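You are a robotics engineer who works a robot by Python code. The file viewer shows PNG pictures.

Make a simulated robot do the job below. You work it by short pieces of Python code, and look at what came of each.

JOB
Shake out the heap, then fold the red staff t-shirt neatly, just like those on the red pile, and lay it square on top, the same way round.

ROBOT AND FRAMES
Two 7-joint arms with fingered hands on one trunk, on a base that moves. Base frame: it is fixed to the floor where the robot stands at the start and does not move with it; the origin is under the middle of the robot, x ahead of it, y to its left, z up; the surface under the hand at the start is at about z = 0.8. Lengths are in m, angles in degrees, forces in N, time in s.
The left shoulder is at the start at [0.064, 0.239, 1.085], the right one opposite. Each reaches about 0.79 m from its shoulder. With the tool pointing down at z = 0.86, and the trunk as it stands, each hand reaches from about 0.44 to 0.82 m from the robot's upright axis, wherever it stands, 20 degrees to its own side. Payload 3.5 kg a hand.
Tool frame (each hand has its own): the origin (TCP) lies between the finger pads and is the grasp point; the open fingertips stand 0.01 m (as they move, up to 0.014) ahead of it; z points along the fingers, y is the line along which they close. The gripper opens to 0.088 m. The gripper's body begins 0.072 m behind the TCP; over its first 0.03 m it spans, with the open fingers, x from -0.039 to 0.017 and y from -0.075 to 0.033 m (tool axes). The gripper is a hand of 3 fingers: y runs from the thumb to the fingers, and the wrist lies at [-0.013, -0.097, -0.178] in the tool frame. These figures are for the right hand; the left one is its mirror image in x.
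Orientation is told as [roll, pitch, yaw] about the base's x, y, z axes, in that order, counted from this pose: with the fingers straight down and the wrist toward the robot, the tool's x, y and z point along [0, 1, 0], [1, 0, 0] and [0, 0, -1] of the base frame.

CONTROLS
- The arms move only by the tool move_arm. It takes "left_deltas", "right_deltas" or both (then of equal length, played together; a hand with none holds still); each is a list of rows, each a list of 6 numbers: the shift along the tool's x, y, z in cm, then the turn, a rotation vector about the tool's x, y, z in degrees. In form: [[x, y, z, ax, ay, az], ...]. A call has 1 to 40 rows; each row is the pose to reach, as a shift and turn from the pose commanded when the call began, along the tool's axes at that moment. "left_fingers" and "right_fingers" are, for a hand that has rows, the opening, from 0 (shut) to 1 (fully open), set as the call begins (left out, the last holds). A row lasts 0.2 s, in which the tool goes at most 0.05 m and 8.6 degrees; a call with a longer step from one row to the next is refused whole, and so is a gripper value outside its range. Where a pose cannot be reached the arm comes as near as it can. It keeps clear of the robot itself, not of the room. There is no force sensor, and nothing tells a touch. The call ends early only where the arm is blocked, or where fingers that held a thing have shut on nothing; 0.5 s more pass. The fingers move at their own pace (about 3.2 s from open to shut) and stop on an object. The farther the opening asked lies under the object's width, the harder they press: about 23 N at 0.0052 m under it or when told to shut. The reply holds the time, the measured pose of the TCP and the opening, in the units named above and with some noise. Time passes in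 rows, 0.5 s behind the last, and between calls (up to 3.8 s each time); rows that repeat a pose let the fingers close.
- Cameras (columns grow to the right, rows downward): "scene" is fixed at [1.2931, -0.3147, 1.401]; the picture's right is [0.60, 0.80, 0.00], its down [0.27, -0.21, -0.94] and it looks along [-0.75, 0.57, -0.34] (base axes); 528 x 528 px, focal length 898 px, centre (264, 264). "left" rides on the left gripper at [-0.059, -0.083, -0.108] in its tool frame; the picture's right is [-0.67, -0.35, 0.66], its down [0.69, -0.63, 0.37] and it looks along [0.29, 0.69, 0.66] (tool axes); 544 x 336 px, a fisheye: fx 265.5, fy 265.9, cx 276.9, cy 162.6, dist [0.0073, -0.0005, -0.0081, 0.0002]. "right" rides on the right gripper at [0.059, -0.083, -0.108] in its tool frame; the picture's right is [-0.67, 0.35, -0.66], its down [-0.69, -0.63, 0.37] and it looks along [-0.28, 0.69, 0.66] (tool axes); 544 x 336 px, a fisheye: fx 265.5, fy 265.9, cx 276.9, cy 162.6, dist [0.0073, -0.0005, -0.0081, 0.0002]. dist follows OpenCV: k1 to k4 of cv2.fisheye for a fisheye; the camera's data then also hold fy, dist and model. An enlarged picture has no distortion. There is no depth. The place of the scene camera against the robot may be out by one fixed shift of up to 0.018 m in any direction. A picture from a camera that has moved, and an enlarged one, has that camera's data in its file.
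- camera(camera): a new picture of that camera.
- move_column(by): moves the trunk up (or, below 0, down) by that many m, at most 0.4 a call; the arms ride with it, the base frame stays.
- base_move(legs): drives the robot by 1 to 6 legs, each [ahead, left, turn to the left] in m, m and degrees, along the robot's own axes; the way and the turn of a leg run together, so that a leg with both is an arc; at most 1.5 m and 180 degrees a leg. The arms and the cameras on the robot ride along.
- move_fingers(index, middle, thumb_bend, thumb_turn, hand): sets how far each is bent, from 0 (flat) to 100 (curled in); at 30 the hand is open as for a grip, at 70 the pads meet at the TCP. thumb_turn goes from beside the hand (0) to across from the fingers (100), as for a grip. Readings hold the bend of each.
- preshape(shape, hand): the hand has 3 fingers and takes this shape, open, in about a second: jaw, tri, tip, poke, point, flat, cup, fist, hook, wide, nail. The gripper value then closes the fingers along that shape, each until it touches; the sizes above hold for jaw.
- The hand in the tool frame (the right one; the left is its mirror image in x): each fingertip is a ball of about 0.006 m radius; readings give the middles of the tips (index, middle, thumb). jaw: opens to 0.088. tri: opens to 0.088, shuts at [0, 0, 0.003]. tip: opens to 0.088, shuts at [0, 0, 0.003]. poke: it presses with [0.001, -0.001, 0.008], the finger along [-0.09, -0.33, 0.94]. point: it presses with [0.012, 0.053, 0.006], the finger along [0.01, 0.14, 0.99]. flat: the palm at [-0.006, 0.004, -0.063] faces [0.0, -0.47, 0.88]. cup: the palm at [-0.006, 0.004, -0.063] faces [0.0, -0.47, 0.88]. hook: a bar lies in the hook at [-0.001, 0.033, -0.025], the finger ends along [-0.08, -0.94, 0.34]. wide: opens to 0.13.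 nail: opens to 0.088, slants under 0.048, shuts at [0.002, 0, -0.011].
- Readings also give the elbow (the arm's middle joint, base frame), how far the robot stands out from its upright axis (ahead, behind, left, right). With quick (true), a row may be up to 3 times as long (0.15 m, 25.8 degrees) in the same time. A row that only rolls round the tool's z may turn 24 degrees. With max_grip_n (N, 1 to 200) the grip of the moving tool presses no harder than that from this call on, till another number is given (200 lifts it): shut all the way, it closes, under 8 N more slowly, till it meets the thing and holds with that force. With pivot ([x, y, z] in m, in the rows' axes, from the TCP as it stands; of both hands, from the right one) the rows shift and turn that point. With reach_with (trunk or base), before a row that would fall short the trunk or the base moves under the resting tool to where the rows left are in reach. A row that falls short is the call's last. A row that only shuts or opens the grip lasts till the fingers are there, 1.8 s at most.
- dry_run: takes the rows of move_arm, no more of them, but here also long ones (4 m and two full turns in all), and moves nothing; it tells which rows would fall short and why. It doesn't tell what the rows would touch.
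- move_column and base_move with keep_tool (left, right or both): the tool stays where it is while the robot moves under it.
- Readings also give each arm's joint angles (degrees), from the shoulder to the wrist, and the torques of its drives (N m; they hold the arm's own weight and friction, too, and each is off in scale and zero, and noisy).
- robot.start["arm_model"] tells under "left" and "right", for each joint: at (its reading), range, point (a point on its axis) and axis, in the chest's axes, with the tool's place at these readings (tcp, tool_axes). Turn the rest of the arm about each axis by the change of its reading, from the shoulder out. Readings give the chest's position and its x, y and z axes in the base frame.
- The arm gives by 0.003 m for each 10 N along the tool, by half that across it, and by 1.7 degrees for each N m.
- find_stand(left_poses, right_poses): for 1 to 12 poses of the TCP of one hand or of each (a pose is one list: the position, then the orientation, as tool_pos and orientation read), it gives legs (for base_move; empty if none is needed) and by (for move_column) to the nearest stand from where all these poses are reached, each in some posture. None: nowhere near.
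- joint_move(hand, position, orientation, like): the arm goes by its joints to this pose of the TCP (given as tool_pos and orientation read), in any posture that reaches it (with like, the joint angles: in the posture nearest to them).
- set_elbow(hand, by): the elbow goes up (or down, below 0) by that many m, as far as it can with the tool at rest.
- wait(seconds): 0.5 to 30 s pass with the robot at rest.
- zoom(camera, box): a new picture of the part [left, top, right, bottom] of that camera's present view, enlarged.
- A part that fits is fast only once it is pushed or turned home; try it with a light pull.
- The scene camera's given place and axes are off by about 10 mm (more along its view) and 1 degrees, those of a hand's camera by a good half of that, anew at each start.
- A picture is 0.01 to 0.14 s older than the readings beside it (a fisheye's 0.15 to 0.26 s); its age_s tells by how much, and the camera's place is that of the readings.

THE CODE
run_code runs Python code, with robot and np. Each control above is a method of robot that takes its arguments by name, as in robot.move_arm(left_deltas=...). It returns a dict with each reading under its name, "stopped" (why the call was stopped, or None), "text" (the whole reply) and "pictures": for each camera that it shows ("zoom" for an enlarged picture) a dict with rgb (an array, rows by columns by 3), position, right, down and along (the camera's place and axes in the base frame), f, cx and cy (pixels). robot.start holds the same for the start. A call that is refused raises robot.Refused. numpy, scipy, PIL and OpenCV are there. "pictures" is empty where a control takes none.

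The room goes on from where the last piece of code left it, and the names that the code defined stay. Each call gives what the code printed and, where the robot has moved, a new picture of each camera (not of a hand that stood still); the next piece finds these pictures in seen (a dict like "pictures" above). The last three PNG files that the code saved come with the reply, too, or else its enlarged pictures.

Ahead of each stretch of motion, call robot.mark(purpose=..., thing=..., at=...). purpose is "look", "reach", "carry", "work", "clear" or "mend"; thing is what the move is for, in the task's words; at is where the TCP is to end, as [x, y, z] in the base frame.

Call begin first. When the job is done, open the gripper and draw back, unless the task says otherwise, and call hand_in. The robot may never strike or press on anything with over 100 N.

Request:
begin()

```text
The code runs in /workdir/runs/start0.
t: 0.0
left_tool_pos: [0.342, 0.4595, 1.0205]
left_orientation: [-0.1, 0.1, 0.0]
left_gripper_width: 0.0876
left_shape: jaw
left_bend: [30.0, 30.0, 30.0, 97.0]
left_fingertips: [[-0.0049, 0.0496, 0.0025], [0.009, 0.05, 0.0031], [0.0005, -0.0496, 0.0002]]
left_joint angles: [-34.4, 76.4, 73.2, 126.9, 120.5, -96.0, 47.7]
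left_joint torques: [0.34, 6.68, 7.5, -0.72, 0.0, 0.2, 0.11]
left_elbow: [-0.007, 0.533, 1.073]
right_tool_pos: [0.4315, 0.0455, 1.0727]
right_orientation: [0.0, 0.1, 0.0]
right_gripper_width: 0.0876
right_shape: jaw
right_bend: [30.0, 30.0, 30.0, 97.0]
right_fingertips: [[0.0043, 0.0489, 0.0018], [-0.0089, 0.0504, 0.0026], [0.0003, -0.0502, 0.001]]
right_joint angles: [138.4, 40.2, -85.8, 110.9, -121.0, 99.4, -109.6]
right_joint torques: [11.56, 4.8, 5.25, -3.84, -0.22, -0.25, 0.0]
right_elbow: [0.33, -0.253, 1.297]
trunk travel left (down, up): [-0.168, 0.287]
robot x, y, heading: [0.0016, 0.0043, -0.3]
stands out: [0.5, 0.23, 0.6, 0.31]
chest position: [0.0378, 0.0019, 1.0866]
chest axes: [[0.9759, -0.0004, -0.2181], [0.0, 1.0, -0.0018], [0.2181, 0.0017, 0.9759]]
at 0 s; pictures: scene, right, left
```

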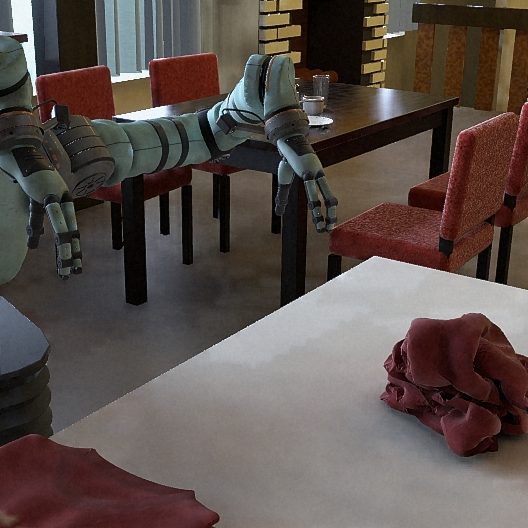

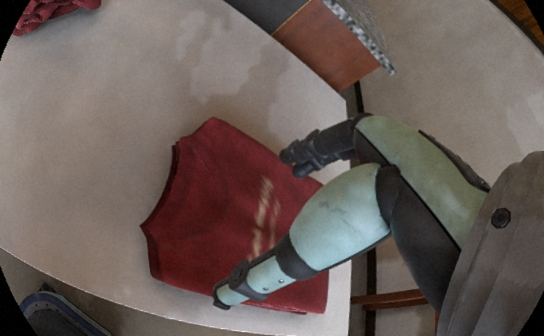

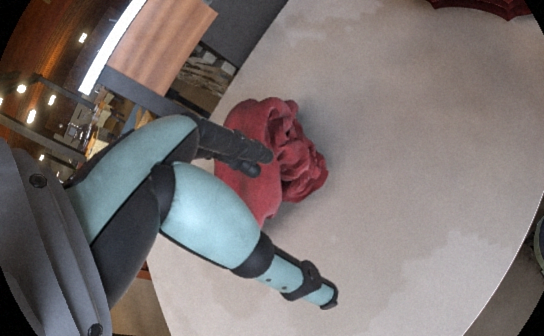

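```python
import numpy as np, cv2, json
from PIL import Image
s=robot.start
print(s.keys())
for k,p in s['pictures'].items():
    print(k,{a:(b if a!='rgb' else b.shape) for a,b in p.items()})
print(json.dumps(s['arm_model'],default=lambda x:np.array(x).tolist()))
for k,p in s['pictures'].items():
    Image.fromarray(p['rgb']).resize((p['rgb'].shape[1]*2,p['rgb'].shape[0]*2),Image.LANCZOS).save(f'{k}0.png')
```

```text
dict_keys(['stopped', 'text', 't', 'left_tool_pos', 'left_orientation', 'left_gripper_width', 'left_shape', 'left_bend', 'left_fingertips', 'left_joint angles', 'left_joint torques', 'left_elbow', 'right_tool_pos', 'right_orientation', 'right_gripper_width', 'right_shape', 'right_bend', 'right_fingertips', 'right_joint angles', 'right_joint torques', 'right_elbow', 'trunk travel left (down, up)', 'robot x, y, heading', 'stands out', 'chest position', 'chest axes', 'pictures', 'arm_model'])
scene {'position': array([ 1.2931, -0.3147,  1.401 ]), 'right': array([0.6034, 0.7975, 0.    ]), 'down': array([ 0.2728, -0.2064, -0.9397]), 'along': array([-0.7494,  0.567 , -0.3421]), 'f': 898.3, 'cx': 264.0, 'cy': 264.0, 'age_s': 0.116, 'rgb': (528, 528, 3)}
right {'position': array([0.3481, 0.1042, 1.1811]), 'right': array([ 0.3496, -0.6689,  0.6561]), 'down': array([-0.6294, -0.6863, -0.3643]), 'along': array([ 0.694 , -0.2855, -0.661 ]), 'f': 265.5, 'cx': 276.9, 'cy': 162.6, 'fy': 265.9, 'dist': array([ 0.0073, -0.0005, -0.0081,  0.0002]), 'model': 'fisheye', 'age_s': 0.229, 'rgb': (336, 544, 3)}
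left {'position': array([0.2592, 0.4002, 1.1287]), 'right': array([-0.349 , -0.672 , -0.6531]), 'down': array([-0.6302,  0.6841, -0.3672]), 'along': array([ 0.6935,  0.2834, -0.6623]), 'f': 265.5, 'cx': 276.9, 'cy': 162.6, 'fy': 265.9, 'dist': array([ 0.0073, -0.0005, -0.0081,  0.0002]), 'model': 'fisheye', 'age_s': 0.182, 'rgb': (336, 544, 3)}
{"left": {"at": [-34.45, 76.39, 73.16, 126.93, 120.49, -95.99, 47.72], "range": [[-66.0, 170.0], [-23.0, 147.0], [-147.0, 147.0], [2.0, 144.0], [-164.0, 164.0], [-164.0, 164.0], [-172.0, 172.0]], "point": [[0.037, 0.1711, 0.001], [0.0257, 0.2374, 0.0045], [-0.0005, 0.3229, -0.009], [-0.0412, 0.5313, -0.0219], [0.0315, 0.5297, 0.0406], [0.1745, 0.4683, 0.1572], [0.2164, 0.4684, 0.1216]], "axis": [[0.0011, -0.9548, -0.2972], [0.8259, 0.1684, -0.5381], [0.2896, -0.9455, 0.1486], [0.6504, 0.0805, -0.7553], [-0.7354, 0.3159, -0.5995], [-0.7956, -0.5828, -0.1654], [-0.7622, -0.0014, 0.6474]], "slides": [false, false, false, false, false, false, false], "tcp": [0.308, 0.4559, 0.0049], "tool_axes": [[-0.0006, 1.0, 0.0014], [0.9757, 0.0003, 0.2191], [0.2191, 0.0015, -0.9757]]}, "right": {"at": [138.43, 40.25, -85.81, 110.86, -121.01, 99.44, -109.6], "range": [[-66.0, 170.0], [-23.0, 147.0], [-147.0, 147.0], [2.0, 144.0], [-164.0, 164.0], [-164.0, 164.0], [-172.0, 172.0]], "point": [[0.0371, -0.1749, 0.0004], [0.0503, -0.2321, 0.0336], [0.1053, -0.2476, 0.1036], [0.2395, -0.2556, 0.2685], [0.2556, -0.1611, 0.2696], [0.2505, 0.0284, 0.2263], [0.2925, 0.0285, 0.1907]], "axis": [[-0.0004, -0.9558, 0.2939], [0.7498, -0.1947, -0.6324], [0.6087, -0.1719, 0.7746], [-0.7667, 0.1237, 0.6299], [-0.0261, 0.9745, -0.223], [-0.147, 0.2932, -0.9447], [0.7623, 0.0029, -0.6472]], "slides": [false, false, false, false, false, false, false], "tcp": [0.3841,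 0.0417, 0.0741], "tool_axes": [[-0.0011, 1.0, 0.0031], [0.9757, 0.0004, 0.2194], [0.2193, 0.0032, -0.9756]]}}
at 0 s; pictures: scene0.png, right0.png, left0.png
```

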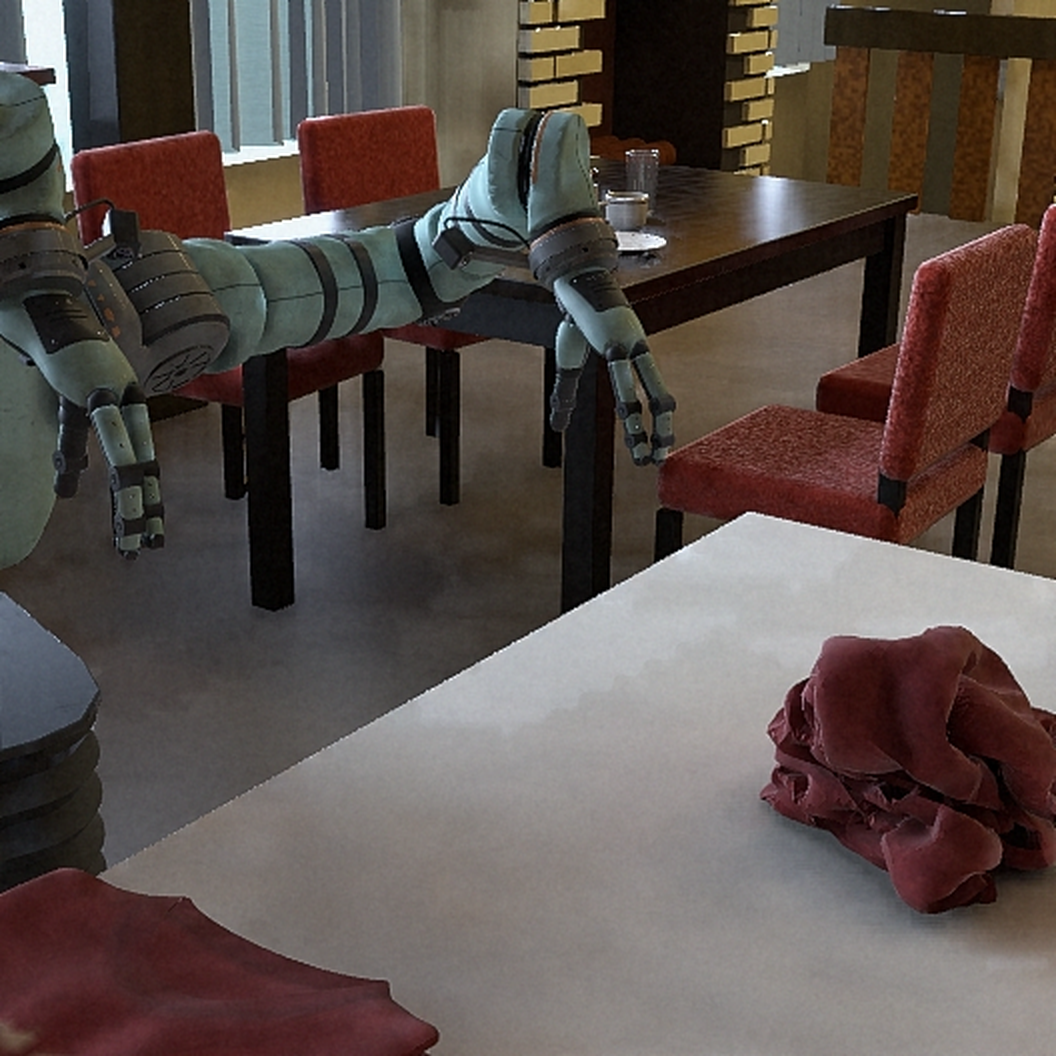

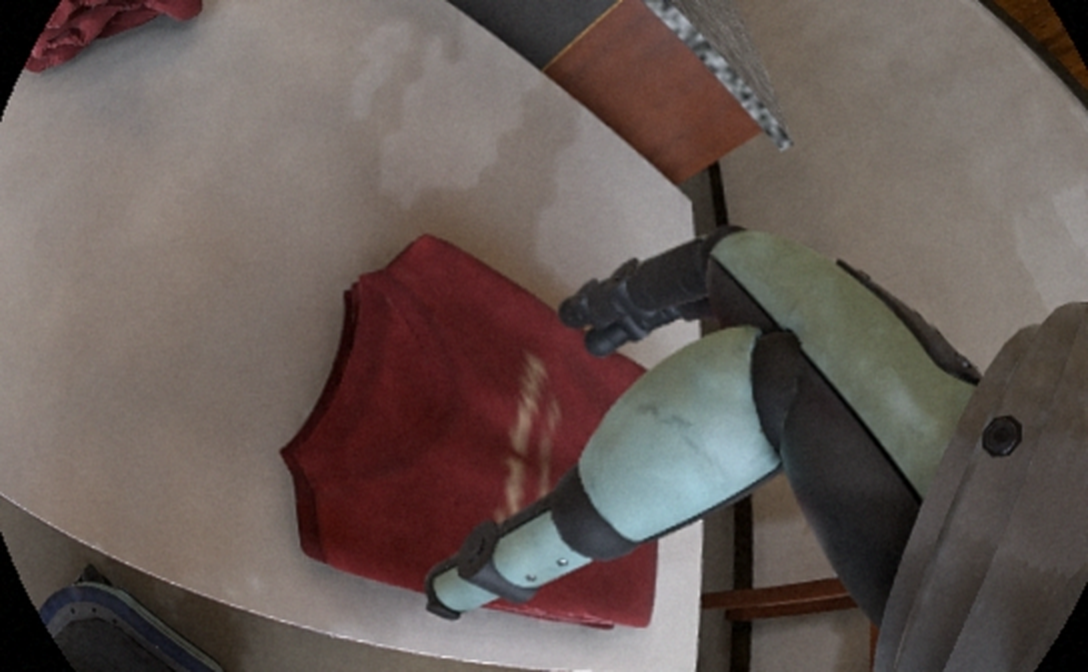

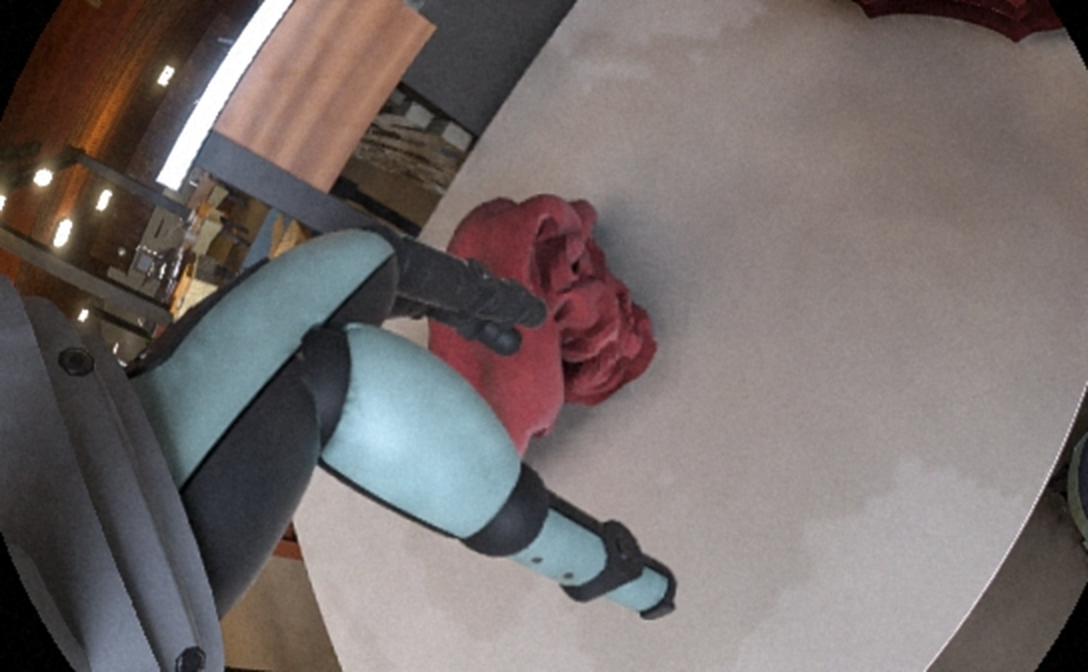

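```python
from scipy.spatial.transform import Rotation as Rot
def proj(p,X):
    X=np.asarray(X,float); d=X-p['position']
    x=d@p['right']; y=d@p['down']; z=d@p['along']
    if p.get('model')=='fisheye':
        r=np.hypot(x,y)+1e-12; th=np.arctan2(r,z); k=p['dist']
        td=th*(1+k[0]*th**2+k[1]*th**4+k[2]*th**6+k[3]*th**8)
        u=p['f']*td*x/r+p['cx']; v=p['fy']*td*y/r+p['cy']
        bad=th>1.35
    else:
        u=p['f']*x/z+p['cx']; v=p.get('fy',p['f'])*y/z+p['cy']; bad=z<=0
    u=np.where(bad,-1e4,u); v=np.where(bad,-1e4,v)
    return np.stack([u,v],-1)
def ray(p,u,v):
    a=(u-p['cx'])/p['f']; b=(v-p['cy'])/p.get('fy',p['f'])
    if p.get('model')=='fisheye':
        td=np.hypot(a,b)+1e-12; k=p['dist']; th=td
        for i in range(20):
            th=td/(1+k[0]*th**2+k[1]*th**4+k[2]*th**6+k[3]*th**8)
        d=np.sin(th)*(a/td*p['right']+b/td*p['down'])+np.cos(th)*p['along']
    else:
        d=a*p['right']+b*p['down']+p['along']
    return d/np.linalg.norm(d)
def hit(p,u,v,z=0.8):
    d=ray(p,u,v); return p['position']+d*(z-p['position'][2])/d[2]
def tri(obs):
    A=np.zeros((3,3)); b=np.zeros(3)
    for p,u,v in obs:
        d=ray(p,u,v); M=np.eye(3)-np.outer(d,d); A+=M; b+=M@p['position']
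    X=np.linalg.solve(A,b)
    return X,[float(np.linalg.norm(np.cross(X-p['position'],ray(p,u,v)))) for p,u,v in obs]
def ortho(p,z=0.8,xr=(0.15,1.25),yr=(-0.6,1.0),res=0.0016,grid=True,gain=1.0):
    # top view: up = +x, left = +y
    xs=np.arange(xr[1],xr[0],-res); ys=np.arange(yr[1],yr[0],-res)
    Y,X=np.meshgrid(ys,xs)
    uv=proj(p,np.stack([X,Y,np.full_like(X,z)],-1)).astype(np.float32)
    im=cv2.remap(p['rgb'],uv[...,0],uv[...,1],cv2.INTER_CUBIC)
    im=np.clip(im.astype(float)*gain,0,255).astype(np.uint8)
    if grid:
        ov=im.copy()
        for x in np.arange(np.ceil(xr[0]*10)/10,xr[1]+1e-6,0.1):
            r=int(round((xr[1]-x)/res)); cv2.line(ov,(0,r),(im.shape[1],r),(255,255,0),1)
        for y in np.arange(np.ceil(yr[0]*10)/10,yr[1]+1e-6,0.1):
            c=int(round((yr[1]-y)/res)); cv2.line(ov,(c,0),(c,im.shape[0]),(255,255,0),1)
        im=cv2.addWeighted(ov,0.3,im,0.7,0)
        for x in np.arange(np.ceil(xr[0]*10)/10,xr[1]+1e-6,0.1):
            r=int(round((xr[1]-x)/res)); cv2.putText(im,f'{x:.1f}',(2,r-2),0,0.4,(0,255,255),1)
        for y in np.arange(np.ceil(yr[0]*10)/10,yr[1]+1e-6,0.1):
            c=int(round((yr[1]-y)/res)); cv2.putText(im,f'{y:.1f}',(c+2,12),0,0.4,(0,255,255),1)
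    return im
def save(im,n): Image.fromarray(im).save(n)
P0=s['pictures']
for k in P0: save(ortho(P0[k]),f'o_{k}.png')
```

```text
at 0 s; pictures: o_scene.png, o_right.png, o_left.png
```

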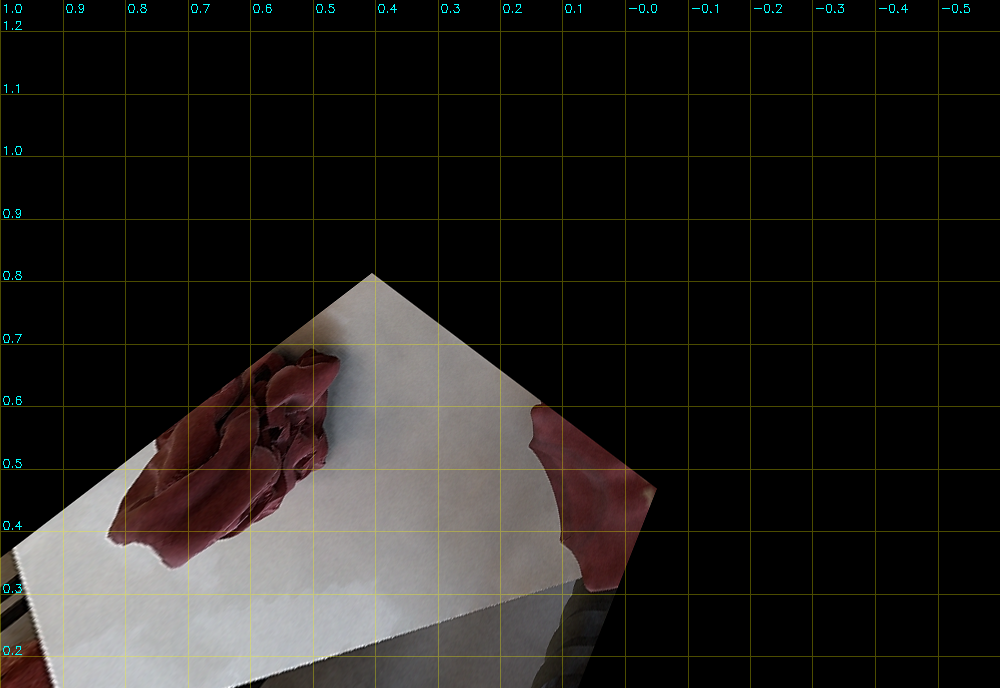

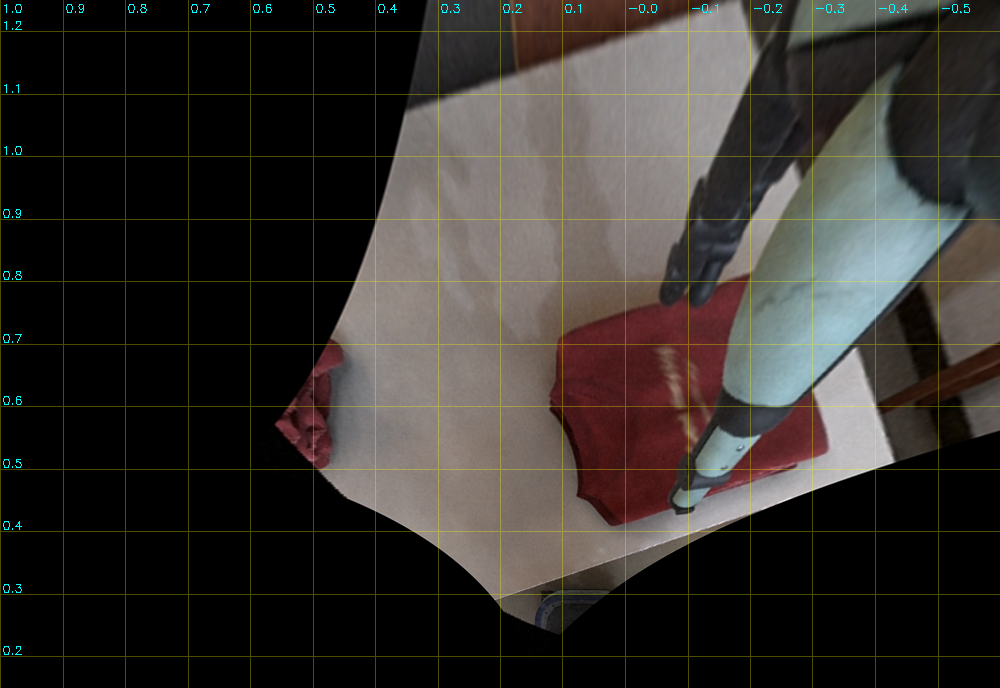

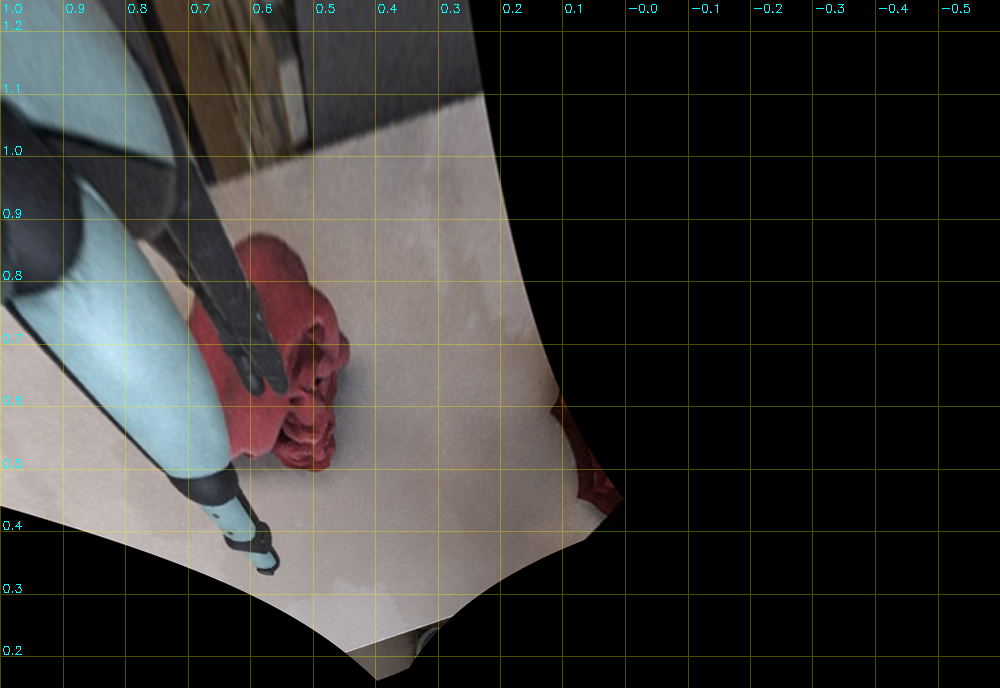

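```python
z1=robot.zoom(camera='right',box=[120,100,360,336])['pictures']['zoom']
z2=robot.zoom(camera='scene',box=[360,300,528,468])['pictures']['zoom']
z3=robot.zoom(camera='left',box=[190,80,350,240])['pictures']['zoom']
for z in (z1,z2,z3): print({a:(b if a!='rgb' else b.shape) for a,b in z.items()})
def gam(im,g=0.7): return (255*(im/255.)**g).astype(np.uint8)
save(gam(z1['rgb']),'z1.png');save(gam(z2['rgb']),'z2.png');save(gam(z3['rgb']),'z3.png')
```

```text
{'position': array([0.3481, 0.1042, 1.1811]), 'right': array([ 0.3496, -0.6689,  0.6561]), 'down': array([-0.6294, -0.6863, -0.3643]), 'along': array([ 0.694 , -0.2855, -0.661 ]), 'f': 456.8, 'cx': 369.9, 'cy': 129.9, 'age_s': 0.229, 'rgb': (544, 544, 3)}
{'position': array([ 1.2931, -0.3147,  1.401 ]), 'right': array([0.6034, 0.7975, 0.    ]), 'down': array([ 0.2728, -0.2064, -0.9397]), 'along': array([-0.7494,  0.567 , -0.3421]), 'f': 2823.1, 'cx': -301.7, 'cy': -113.1, 'age_s': 0.116, 'rgb': (528, 528, 3)}
{'position': array([0.2592, 0.4002, 1.1287]), 'right': array([-0.349 , -0.672 , -0.6531]), 'down': array([-0.6302,  0.6841, -0.3672]), 'along': array([ 0.6935,  0.2834, -0.6623]), 'f': 844.9, 'cx': 296.8, 'cy': 281.2, 'age_s': 0.182, 'rgb': (544, 544, 3)}
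at 0 s; pictures: z1.png, z2.png, z3.png
```

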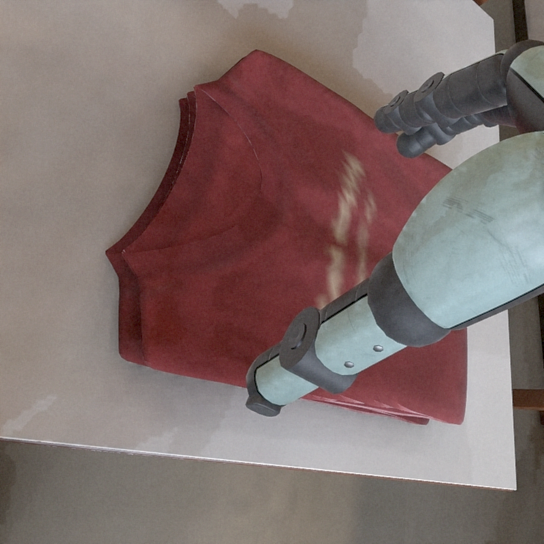

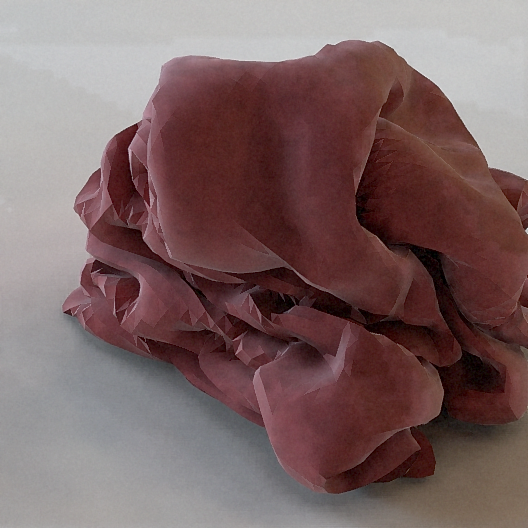

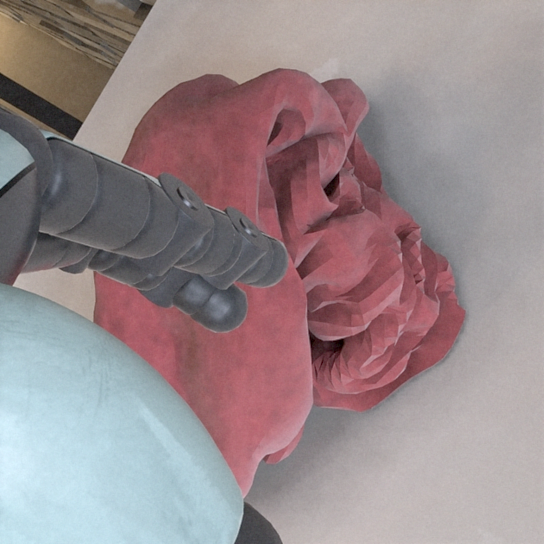

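```python
za=robot.zoom(camera='right',box=[130,120,250,240])['pictures']['zoom']
zb=robot.zoom(camera='right',box=[230,240,340,336])['pictures']['zoom']
zc=robot.zoom(camera='scene',box=[0,400,240,528])['pictures']['zoom']
save(gam(za['rgb'],0.6),'z1.png');save(gam(zb['rgb'],0.6),'z2.png');save(gam(zc['rgb'],0.6),'z3.png')
```

```text
at 0 s; pictures: z1.png, z2.png, z3.png
```

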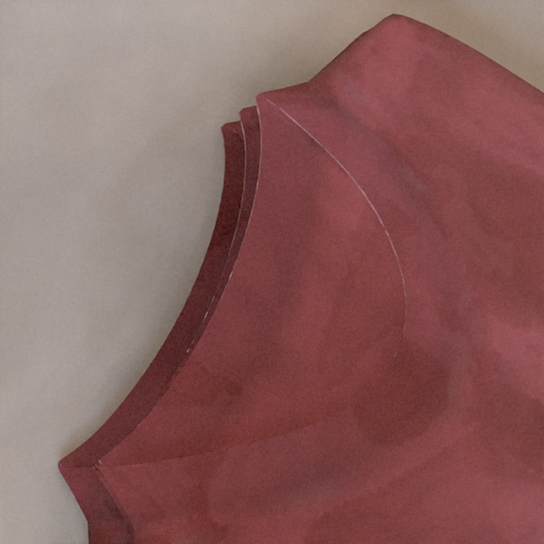

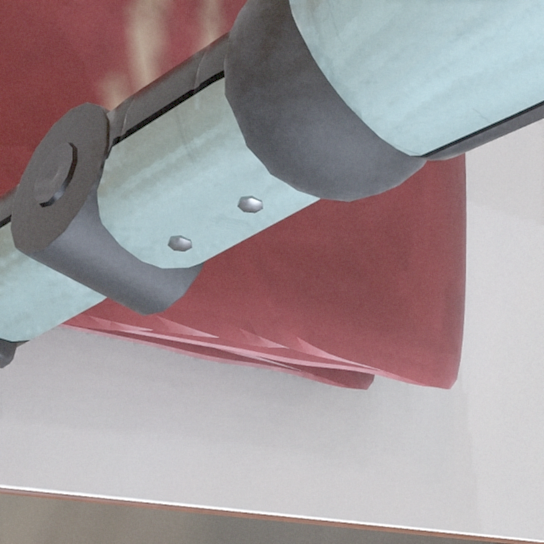

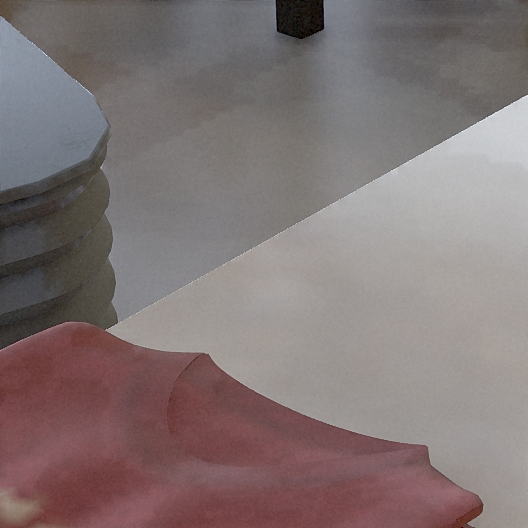

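```python
print(tri([(zc,205,353),(za,98,466)]))
print(tri([(zc,428,447),(za,260,96)]))
print(tri([(zc,482,505),(za,393,14)]))
print(tri([(zc,70,322),(z1,143,366)]))
TH=np.radians(19.0)
def T(X):
    X=np.asarray(X,float); c,s_=np.cos(TH),np.sin(TH)
    return np.stack([X[...,0]*c+X[...,1]*s_,-X[...,0]*s_+X[...,1]*c,X[...,2]],-1)
def B(U):
    U=np.asarray(U,float); c,s_=np.cos(TH),np.sin(TH)
    return np.stack([U[...,0]*c-U[...,1]*s_,U[...,0]*s_+U[...,1]*c,U[...,2]],-1)
for nm,(u,v) in dict(far_sh=(257,50),far_neck=(195,87),near_neck=(121,252),near_sh=(143,366),near_bot=(463,424),botedge=(467,335),faredge=(450,170)).items():
    print(nm,T(hit(z1,u,v,0.84)).round(3))
print('table',[T(hit(z1,u,v,0.8)).round(3) for u,v in [(0,437),(516,489),(493,20)]])
sc=P0['scene']
print([T(hit(sc,u,v,0.8)).round(3) for u,v in [(53,434),(200,352),(375,256),(527,288)]])
print([T(hit(P0['left'],u/2,v/2,0.8)).round(3) for u,v in [(1085,385),(925,670),(577,0),(430,222),(340,668),(294,520)]])
print([T(hit(P0['right'],u/2,v/2,0.8)).round(3) for u,v in [(0,495),(300,625),(690,200),(450,2)]])
```

```text
(array([0.45059762, 0.07261255, 0.84349979]), [0.0013760922181499647, 0.0013760922181500414])
(array([0.59064984, 0.12015713, 0.84085072]), [0.002647794119456872, 0.0026477941194568947])
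(array([0.65879536, 0.10682225, 0.85262447]), [0.0016143056020295702, 0.0016143056020295455])
(array([0.40201317, 0.02031016, 0.85818021]), [0.0007890594804039397, 0.000789059480403933])
far_sh [ 0.668 -0.12   0.84 ]
far_neck [ 0.595 -0.08   0.84 ]
near_neck [ 0.45  -0.078  0.84 ]
near_sh [ 0.387 -0.118  0.84 ]
near_bot [ 0.39  -0.433  0.84 ]
botedge [ 0.472 -0.44   0.84 ]
faredge [ 0.665 -0.408  0.84 ]
table [array([ 0.342, -0.065,  0.8  ]), array([ 0.34 , -0.575,  0.8  ]), array([ 1.123, -0.582,  0.8  ])]
[array([ 0.331, -0.03 ,  0.8  ]), array([0.339, 0.268, 0.8  ]), array([0.358, 0.815, 0.8  ]), array([0.669, 0.813, 0.8  ])]
[array([0.341, 0.176, 0.8  ]), array([0.341, 0.356, 0.8  ]), array([ 1.112, -0.141,  0.8  ]), array([1.102, 0.292, 0.8  ]), array([0.753, 0.81 , 0.8  ]), array([1.031, 0.798, 0.8  ])]
[array([0.342, 0.102, 0.8  ]), array([ 0.343, -0.122,  0.8  ]), array([ 1.126, -0.579,  0.8  ]), array([ 1.131, -0.025,  0.8  ])]
at 0 s; pictures: none, as the robot has not moved
```

```python
import time
zd=robot.zoom(camera='scene',box=[375,305,465,395])['pictures']['zoom']
ze=robot.zoom(camera='scene',box=[438,305,528,395])['pictures']['zoom']
zf=robot.zoom(camera='left',box=[235,90,335,230])['pictures']['zoom']
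save(gam(zd['rgb'],0.6),'z1.png');save(gam(ze['rgb'],0.6),'z2.png');save(gam(zf['rgb'],0.8),'z3.png')
```

```text
at 0 s; pictures: z1.png, z2.png, z3.png
```

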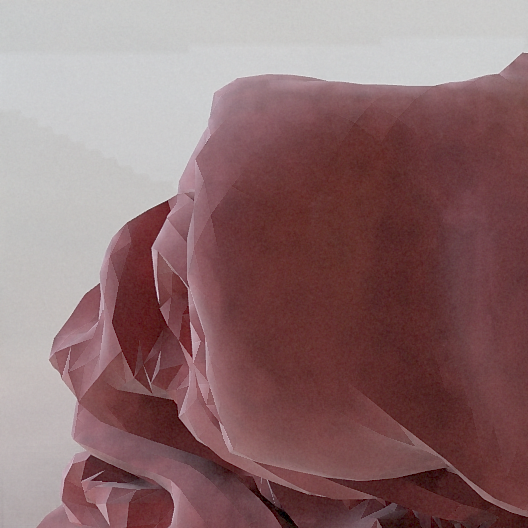

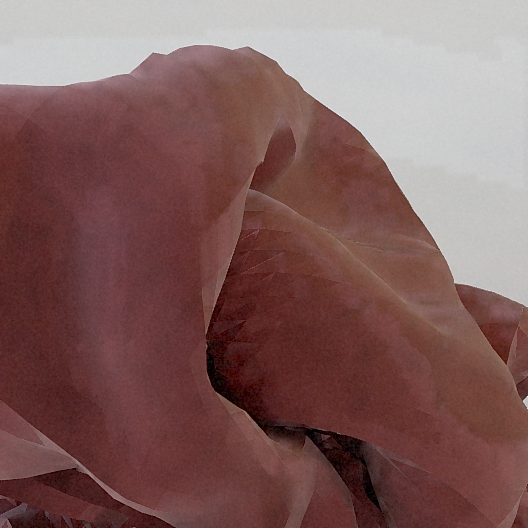

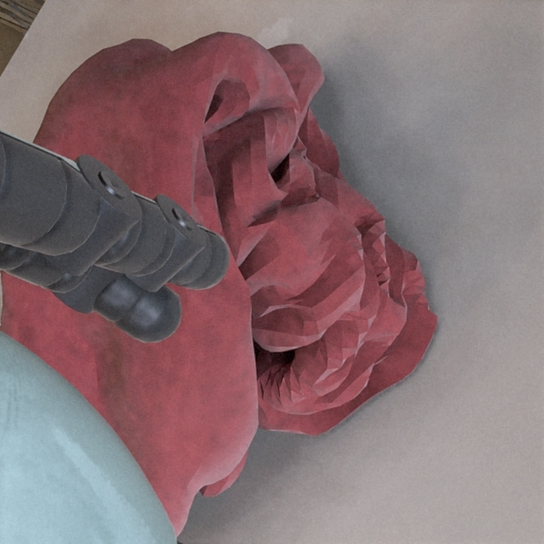

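```python
lib=r'''
import numpy as np, cv2
from scipy.spatial.transform import Rotation as Rot, Slerp
R0=np.array([[0,1,0],[1,0,0],[0,0,-1.]])
def Rof(o): return Rot.from_euler('xyz',o,degrees=True).as_matrix()@R0
def oof(R): return Rot.from_matrix(R@R0.T).as_euler('xyz',degrees=True)
def Rz(a): return Rot.from_euler('z',a,degrees=True).as_matrix()
def Ry(a): return Rot.from_euler('y',a,degrees=True).as_matrix()
def Rx(a): return Rot.from_euler('x',a,degrees=True).as_matrix()
'''
exec(lib)
AM=s['arm_model']
def fk(h,q,full=False):
    m=AM[h]; R=np.eye(3); t=np.zeros(3); axs=[];pts=[]
    for i in range(7):
        a=np.array(m['axis'][i]);a=a/np.linalg.norm(a); p=np.array(m['point'][i])
        axs.append(R@a); pts.append(R@p+t)
        Ri=Rot.from_rotvec(a*np.radians(q[i]-m['at'][i])).as_matrix()
        t=t+R@(p-Ri@p); R=R@Ri
    P=R@np.array(m['tcp'])+t; RR=R@np.array(m['tool_axes']).T
    return (P,RR,np.array(axs),np.array(pts)) if full else (P,RR)
def ik(h,P,R,q0,it=80):
    q=np.array(q0,float); rg=np.array(AM[h]['range'])
    for k in range(it):
        p,r,a,pt=fk(h,q,True)
        e=np.r_[P-p,0.25*Rot.from_matrix(R@r.T).as_rotvec()]
        if np.linalg.norm(e)<5e-4: break
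        J=np.r_[np.cross(a,p-pt).T,0.25*a.T]
        dq=np.degrees(J.T@np.linalg.solve(J@J.T+1e-3*np.eye(6),e))
        dq*=min(1,20/np.abs(dq).max())
        q=np.clip(q+dq,rg[:,0]+2,rg[:,1]-2)
    return q,np.linalg.norm(e)
C=np.array(s['chest axes']).T; cp=np.array(s['chest position'])
for h in ('left','right'):
    p,r=fk(h,AM[h]['at']); print(C@p+cp,oof(C@r))
for u,pit in [(0.8,0),(0.9,0),(0.9,-30),(1.0,-30),(1.0,-45),(1.05,-45)]:
    o=oof(Rz(19)@Ry(pit)@R0)
    L=list(B([u,0.6,0.80]))+list(o); Rr=list(B([u,0.15,0.80]))+list(o)
    r=robot.find_stand(left_poses=[L],right_poses=[Rr]); print(u,pit,r['text'] if isinstance(r,dict) else r)
```

```text
[0.33944589 0.45768513 1.02338649] [-0.01574213 -0.05839832  0.01612034]
[0.4288044  0.04357233 1.07506692] [ 0.0836114  -0.07301501  0.02229523]
0.8 0 legs: [[0.075, 0.225, 0.0], [0.0, 0.0, 15.0]]
by: -0.1
0.9 0 legs: [[0.075, 0.525, 0.0], [0.0, 0.0, 15.0]]
by: 0.0
0.9 -30 legs: [[0.075, 0.3, 0.0], [0.0, 0.0, 15.0]]
by: -0.1
1.0 -30 legs: [[0.075, 0.3, 0.0], [0.0, 0.0, 15.0]]
by: -0.1
1.0 -45 legs: [[0.075, 0.3, 0.0], [0.0, 0.0, 15.0]]
by: -0.1
1.05 -45 legs: None
by: None
at 0 s; pictures: scene
```

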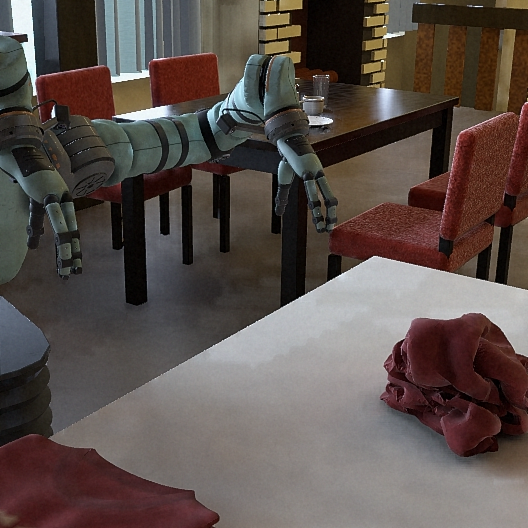

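```python
from scipy.interpolate import CubicSpline, PchipInterpolator
RT=Rz(19.0)
ST={'last':s}
CMD={}
def sync(r,hands=('left','right')):
    ST['last']=r
    for h in hands:
        CMD[h]=(np.array(r[h+'_tool_pos'],float),Rof(r[h+'_orientation']))
sync(s)
def OT(yaw=0,pitch=0,roll=0):
    # tool axes in the table frame
    return Rz(yaw)@Ry(pitch)@Rx(roll)@R0
def cur(h): return T(CMD[h][0]),RT.T@CMD[h][1]
def rep(r):
    out=f"t={r['t']} stopped={r['stopped']}"
    for h in ('left','right'):
        out+=f"\n {h}: uvz={T(r[h+'_tool_pos']).round(4)} rpy={oof(RT.T@Rof(r[h+'_orientation'])).round(1)} w={r[h+'_gripper_width']} q={np.round(r[h+'_joint angles']).astype(int).tolist()} elbow={T(r[h+'_elbow']).round(2)}"
    x,y,hd=r['robot x, y, heading']
    out+=f"\n base uv={T([x,y,0])[:2].round(3)} hd={hd-19:.1f} trunk={r['trunk travel left (down, up)']} chest={T(r['chest position']).round(3)} bow={np.degrees(np.arcsin(-r['chest axes'][0][2])):.1f}"
    print(out)
def orthoT(p,z=0.8,ur=(0.25,1.15),vr=(-0.2,0.9),res=0.0012,grid=True,g=0.75):
    us=np.arange(ur[1],ur[0],-res); vs=np.arange(vr[1],vr[0],-res)
    V,U=np.meshgrid(vs,us)
    uv=proj(p,B(np.stack([U,V,np.full_like(U,z)],-1))).astype(np.float32)
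    im=gam(cv2.remap(p['rgb'],uv[...,0],uv[...,1],cv2.INTER_CUBIC),g)
    return gridT(im,ur,vr,res) if grid else im
def gridT(im,ur,vr,res,step=0.1):
    ov=im.copy()
    gu=np.arange(np.ceil(ur[0]/step)*step,ur[1]+1e-6,step); gv=np.arange(np.ceil(vr[0]/step)*step,vr[1]+1e-6,step)
    for x in gu:
        r=int(round((ur[1]-x)/res)); cv2.line(ov,(0,r),(im.shape[1],r),(255,255,0),1)
    for y in gv:
        c=int(round((vr[1]-y)/res)); cv2.line(ov,(c,0),(c,im.shape[0]),(255,255,0),1)
    im=cv2.addWeighted(ov,0.25,im,0.75,0)
    for x in gu:
        r=int(round((ur[1]-x)/res)); cv2.putText(im,f'{x:.2f}',(2,r-2),0,0.4,(0,255,255),1)
    for y in gv:
        c=int(round((vr[1]-y)/res)); cv2.putText(im,f'{y:.2f}',(c+2,12),0,0.4,(0,255,255),1)
    return im
def mark(purpose,thing,at): robot.mark(purpose=purpose,thing=thing,at=[float(x) for x in B(at)])
mark('reach','the heap (red staff t-shirt)',[0.72,0.35,0.93])
t0=time.time()
r=robot.base_move(legs=[[-0.05,0.345,19.3]]); sync(r); rep(r); print(time.time()-t0); print(r['text'])
```

```text
t=2.9 stopped=None
 left: uvz=[0.3544 0.8062 1.0205] rpy=[-0.2  0.1 -0.4] w=0.0876 q=[-34, 76, 73, 127, 121, -96, 48] elbow=[0.01 0.88 1.07]
 right: uvz=[0.4415 0.3918 1.0724] rpy=[-0.1  0.1 -0.3] w=0.0876 q=[138, 40, -86, 111, -121, 99, -110] elbow=[0.34 0.09 1.3 ]
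 base uv=[0.007 0.351] hd=-0.2 trunk=[-0.168, 0.287] chest=[0.047 0.351 1.087] bow=12.6
2.598081350326538
t: 2.9
left_tool_pos: [0.0726, 0.8776, 1.0205]
left_orientation: [-0.2, 0.1, 18.6]
left_gripper_width: 0.0876
left_shape: jaw
left_bend: [30.0, 30.0, 30.0, 97.0]
left_fingertips: [[-0.0049, 0.0496, 0.0025], [0.009, 0.05, 0.0031], [0.0005, -0.0496, 0.0002]]
left_joint angles: [-34.5, 76.4, 73.2, 127.0, 120.6, -96.0, 47.8]
left_joint torques: [0.13, 7.08, 7.75, -0.69, 0.0, 0.19, 0.14]
left_elbow: [-0.282, 0.836, 1.074]
right_tool_pos: [0.2899, 0.5142, 1.0724]
right_orientation: [-0.1, 0.1, 18.7]
right_gripper_width: 0.0876
right_shape: jaw
right_bend: [30.0, 30.0, 30.0, 97.0]
right_fingertips: [[0.0043, 0.0489, 0.0018], [-0.0089, 0.0504, 0.0026], [0.0003, -0.0502, 0.001]]
right_joint angles: [138.4, 40.3, -85.9, 110.8, -121.0, 99.4, -109.7]
right_joint torques: [11.09, 5.22, 5.29, -3.71, -0.23, -0.3, -0.02]
right_elbow: [0.289, 0.199, 1.297]
trunk travel left (down, up): [-0.168, 0.287]
robot x, y, heading: [-0.1077, 0.3343, 18.8]
stands out: [0.5, 0.24, 0.6, 0.31]
chest position: [-0.0696, 0.3474, 1.0866]
chest axes: [[0.9249, 0.3114, -0.2181], [-0.3195, 0.9476, -0.0018], [0.2061, 0.0713, 0.9759]]
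at 3 s; pictures: scene, right, left
```

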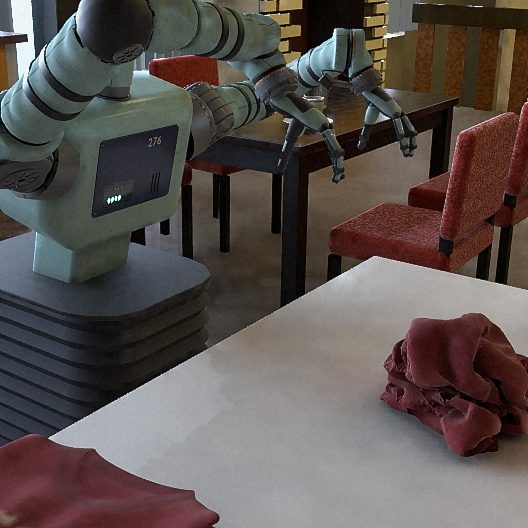

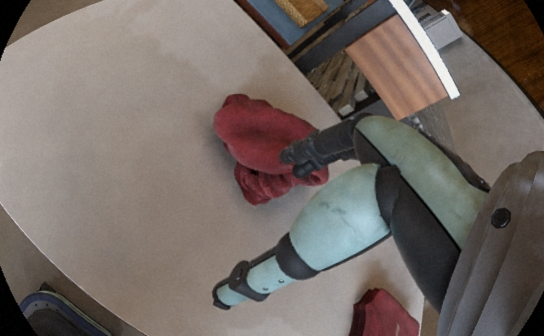

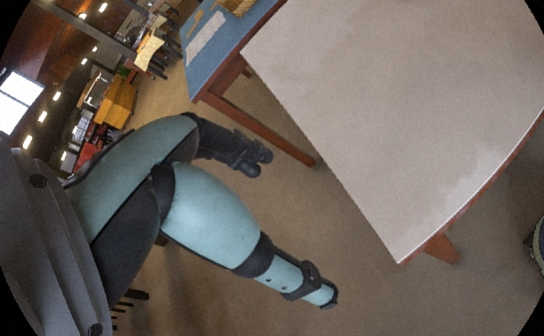

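```python
zg=robot.zoom(camera='right',box=[205,85,335,215])['pictures']['zoom']
zh=robot.zoom(camera='right',box=[208,88,278,158])['pictures']['zoom']
zi=robot.zoom(camera='right',box=[225,140,295,210])['pictures']['zoom']
save(gam(zg['rgb'],0.7),'z1.png');save(gam(zh['rgb'],0.7),'z2.png');save(gam(zi['rgb'],0.7),'z3.png')
sc=seen['scene']
for px in [(210,277),(150,310),(207,340)]:
    print([T(hit(sc,*px,z)).round(3) for z in (0.75,0.8,0.85)])
```

```text
[array([0.075, 0.64 , 0.75 ]), array([0.155, 0.536, 0.8  ]), array([0.235, 0.432, 0.85 ])]
[array([0.087, 0.441, 0.75 ]), array([0.166, 0.352, 0.8  ]), array([0.245, 0.263, 0.85 ])]
[array([0.255, 0.394, 0.75 ]), array([0.321, 0.309, 0.8  ]), array([0.388, 0.223, 0.85 ])]
at 3 s; pictures: z1.png, z2.png, z3.png
```

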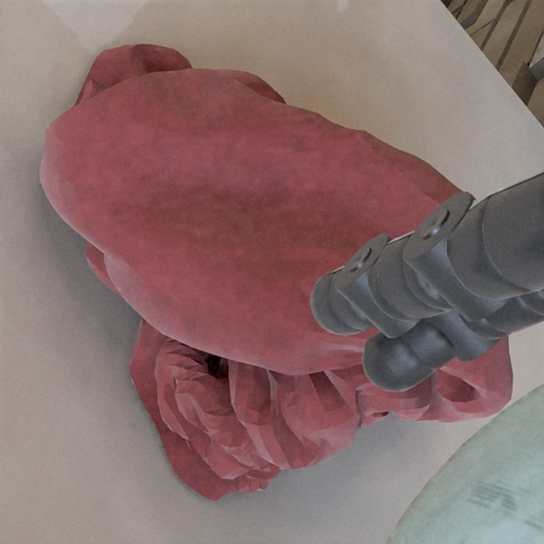

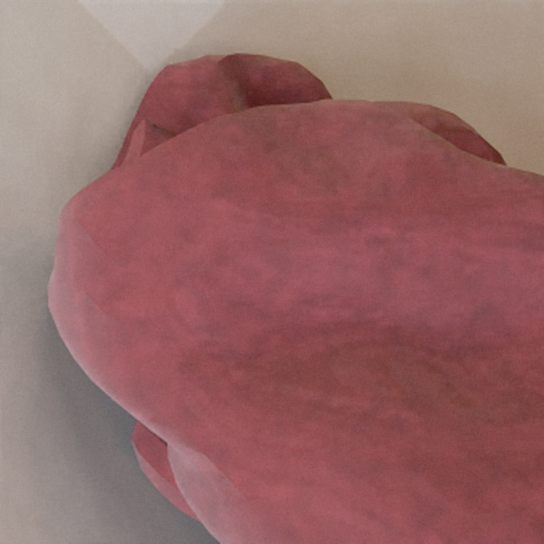

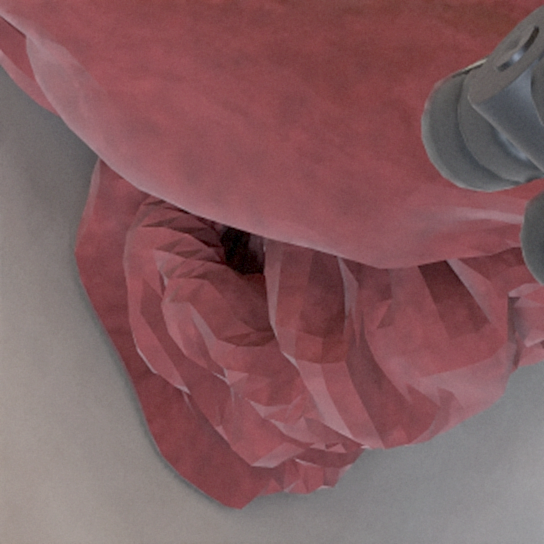

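```python
def epi(pa,uv,pb,im,zs=np.arange(0.80,0.97,0.02),col=(0,255,0)):
    for z in zs:
        X=hit(pa,uv[0],uv[1],z); q=proj(pb,X)
        if abs(q).max()<3000:
            cv2.circle(im,(int(q[0]),int(q[1])),2,col,-1); cv2.putText(im,f'{z:.2f}'[1:],(int(q[0])+3,int(q[1])),0,0.33,col,1)
    return im
im=gam(zg['rgb']).copy(); im2=gam(zf['rgb']).copy()
for uv,c in [((232,450),(0,255,0)),((215,92),(255,255,0)),((445,466),(0,255,255))]:
    epi(zd,uv,zg,im,col=c); epi(zd,uv,zf,im2,col=c)
    print([T(hit(zd,*uv,z)).round(3).tolist() for z in (0.86,0.88,0.9,0.92,0.94)])
save(im,'z1.png'); save(im2,'z2.png')
```

```text
[[0.702, 0.254, 0.86], [0.717, 0.218, 0.88], [0.733, 0.182, 0.9], [0.748, 0.146, 0.92], [0.764, 0.11, 0.94]]
[[0.614, 0.432, 0.86], [0.633, 0.39, 0.88], [0.652, 0.347, 0.9], [0.67, 0.305, 0.92], [0.689, 0.262, 0.94]]
[[0.744, 0.273, 0.86], [0.758, 0.236, 0.88], [0.772, 0.2, 0.9], [0.785, 0.163, 0.92], [0.799, 0.126, 0.94]]
at 3 s; pictures: z1.png, z2.png
```

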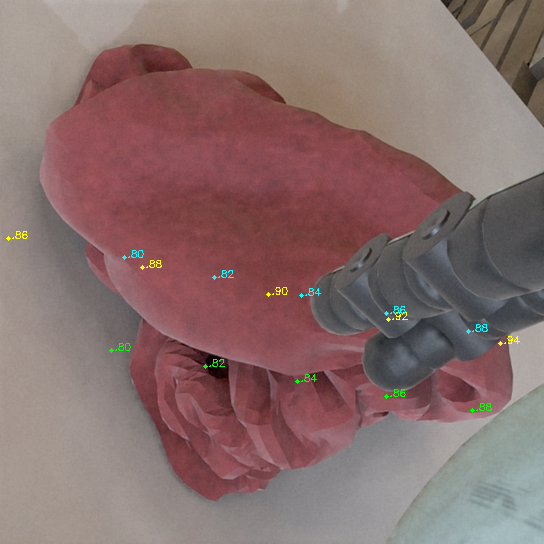

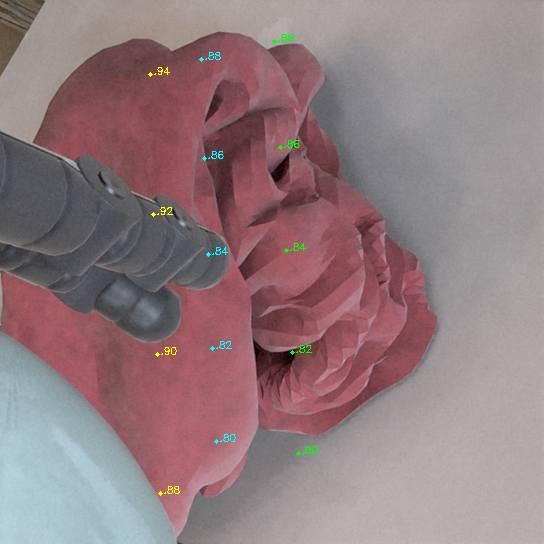

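```python
def interp_path(ws,knots,ts,smooth=True):
    P=np.array([w[0] for w in ws],float); Rs=Rot.from_matrix(np.array([w[1] for w in ws]))
    if smooth and len(ws)>2: Pi=PchipInterpolator(knots,P,axis=0)(ts)
    else: Pi=np.stack([np.interp(ts,knots,P[:,i]) for i in range(3)],-1)
    Ri=Slerp(knots,Rs)(np.clip(ts,knots[0],knots[-1])).as_matrix()
    return list(zip(Pi,Ri))
def plan(L=None,R=None,v=0.04,w=7.0,ease=True,smooth=True,n=None):
    W={h:[cur(h)]+[(np.array(p,float),cur(h)[1] if r is None else r) for p,r in ws] for h,ws in (('left',L),('right',R)) if ws}
    m=len(next(iter(W.values())))
    cost=[]
    for i in range(m-1):
        c=1e-3
        for ws in W.values():
            c=max(c,np.linalg.norm(ws[i+1][0]-ws[i][0])/v,np.degrees(Rot.from_matrix(ws[i+1][1]@ws[i][1].T).magnitude())/w)
        cost.append(c)
    knots=np.r_[0,np.cumsum(cost)]
    N=n or int(np.ceil(knots[-1]))+(2 if ease and knots[-1]>2 else 0)
    while True:
        sp=np.ones(N)
        if ease and N>=5: sp[0]=sp[-1]=0.35; sp[1]=sp[-2]=0.75
        ts=np.cumsum(sp)/sp.sum()*knots[-1]
        out={h:interp_path(ws,knots,ts,smooth) for h,ws in W.items()}
        ok=True
        for h,ps in out.items():
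            pp=[cur(h)]+ps
            for a,b in zip(pp,pp[1:]):
                if np.linalg.norm(a[0]-b[0])>0.049 or np.degrees(Rot.from_matrix(a[1]@b[1].T).magnitude())>8.4: ok=False
        if ok: return out
        N+=1
def rows(h,ps):
    p0,r0=cur(h)
    return [[float(x) for x in np.r_[100*r0.T@(p-p0),np.degrees(Rot.from_matrix(r0.T@r).as_rotvec())]] for p,r in ps]
def dry(pl):
    n=len(next(iter(pl.values()))); idx=list(range(n)) if n<=40 else sorted(set(np.linspace(0,n-1,40).round().astype(int)))
    r=robot.dry_run(**{h+'_deltas':rows(h,[ps[i] for i in idx]) for h,ps in pl.items()}); print('DRY',n,r['text']); return r
def run(pl,lf=None,rf=None,quiet=False,**kw):
    n=len(next(iter(pl.values()))); i=0
    while i<n:
        m=n-i if n-i<=40 else int(np.ceil((n-i)/np.ceil((n-i)/40)))
        a={h+'_deltas':rows(h,ps[i:i+m]) for h,ps in pl.items()}
        if i==0:
            if lf is not None: a['left_fingers']=lf
            if rf is not None: a['right_fingers']=rf
        r=robot.move_arm(**a,**kw); ST['last']=r
        bad=False
        for h,ps in pl.items():
            p,R=ps[i+m-1]; e=np.linalg.norm(T(r[h+'_tool_pos'])-p); ea=np.degrees(Rot.from_matrix(RT.T@Rof(r[h+'_orientation'])@R.T).magnitude())
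            if r['stopped'] or e>0.015 or ea>6: print('OFF',h,round(e,4),round(ea,1)); sync(r,(h,)); bad=True
            else: CMD[h]=(B(p),RT@R)
        i+=m
        if bad: print(r['text'][:600]); break
    if not quiet: rep(r)
    return r
def hold(hs,n=1): return {h:[cur(h)]*n for h in hs}
# reach above the heap's near edge
G=OT(yaw=20)
pl=plan(R=[([0.62,0.335,0.98],G),([0.66,0.32,0.915],G)])
dry(pl)
pl2=plan(R=[([0.66,0.32,0.85],G),([0.62,0.33,1.3],OT(20,-30))]); dry(pl2)
```

```text
DRY 10 every row is in reach
right fingertips at the last pose, as now bent (base frame): [[0.554, 0.551, 0.915], [0.564, 0.541, 0.914], [0.48, 0.485, 0.916]]
DRY 31 every row is in reach
right fingertips at the last pose, as now bent (base frame): [[0.508, 0.543, 1.324], [0.518, 0.533, 1.324], [0.445, 0.485, 1.276]]
at 3 s; pictures: scene
```

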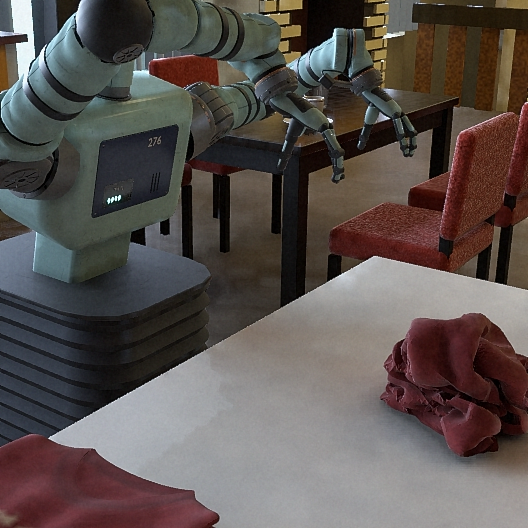

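```python
mark('reach','the heap (red staff t-shirt)',[0.665,0.325,0.85])
pl=plan(R=[([0.61,0.34,0.99],G),([0.66,0.325,0.92],G)])
r=run(pl,rf=0.7); print(r['right_fingertips'])
zg=robot.zoom(camera='right',box=[120,60,380,320])['pictures']['zoom']
save(gam(zg['rgb']),'z1.png')
```

```text
t=5.9 stopped=None
 left: uvz=[0.3543 0.8063 1.0205] rpy=[-0.2  0.1 -0.4] w=0.0876 q=[-34, 76, 73, 127, 121, -96, 48] elbow=[0.01 0.88 1.07]
 right: uvz=[0.6586 0.3242 0.922 ] rpy=[ 0.1  0.  20.1] w=0.0622 q=[108, 40, -91, 79, -120, 60, -145] elbow=[0.4  0.05 1.15]
 base uv=[0.007 0.351] hd=-0.2 trunk=[-0.168, 0.287] chest=[0.048 0.351 1.087] bow=12.6
[[0.0049, 0.0368, 0.0039], [-0.0094, 0.0368, 0.0026], [-0.0004, -0.0373, 0.0031]]
at 6 s; pictures: scene, right, z1.png
```

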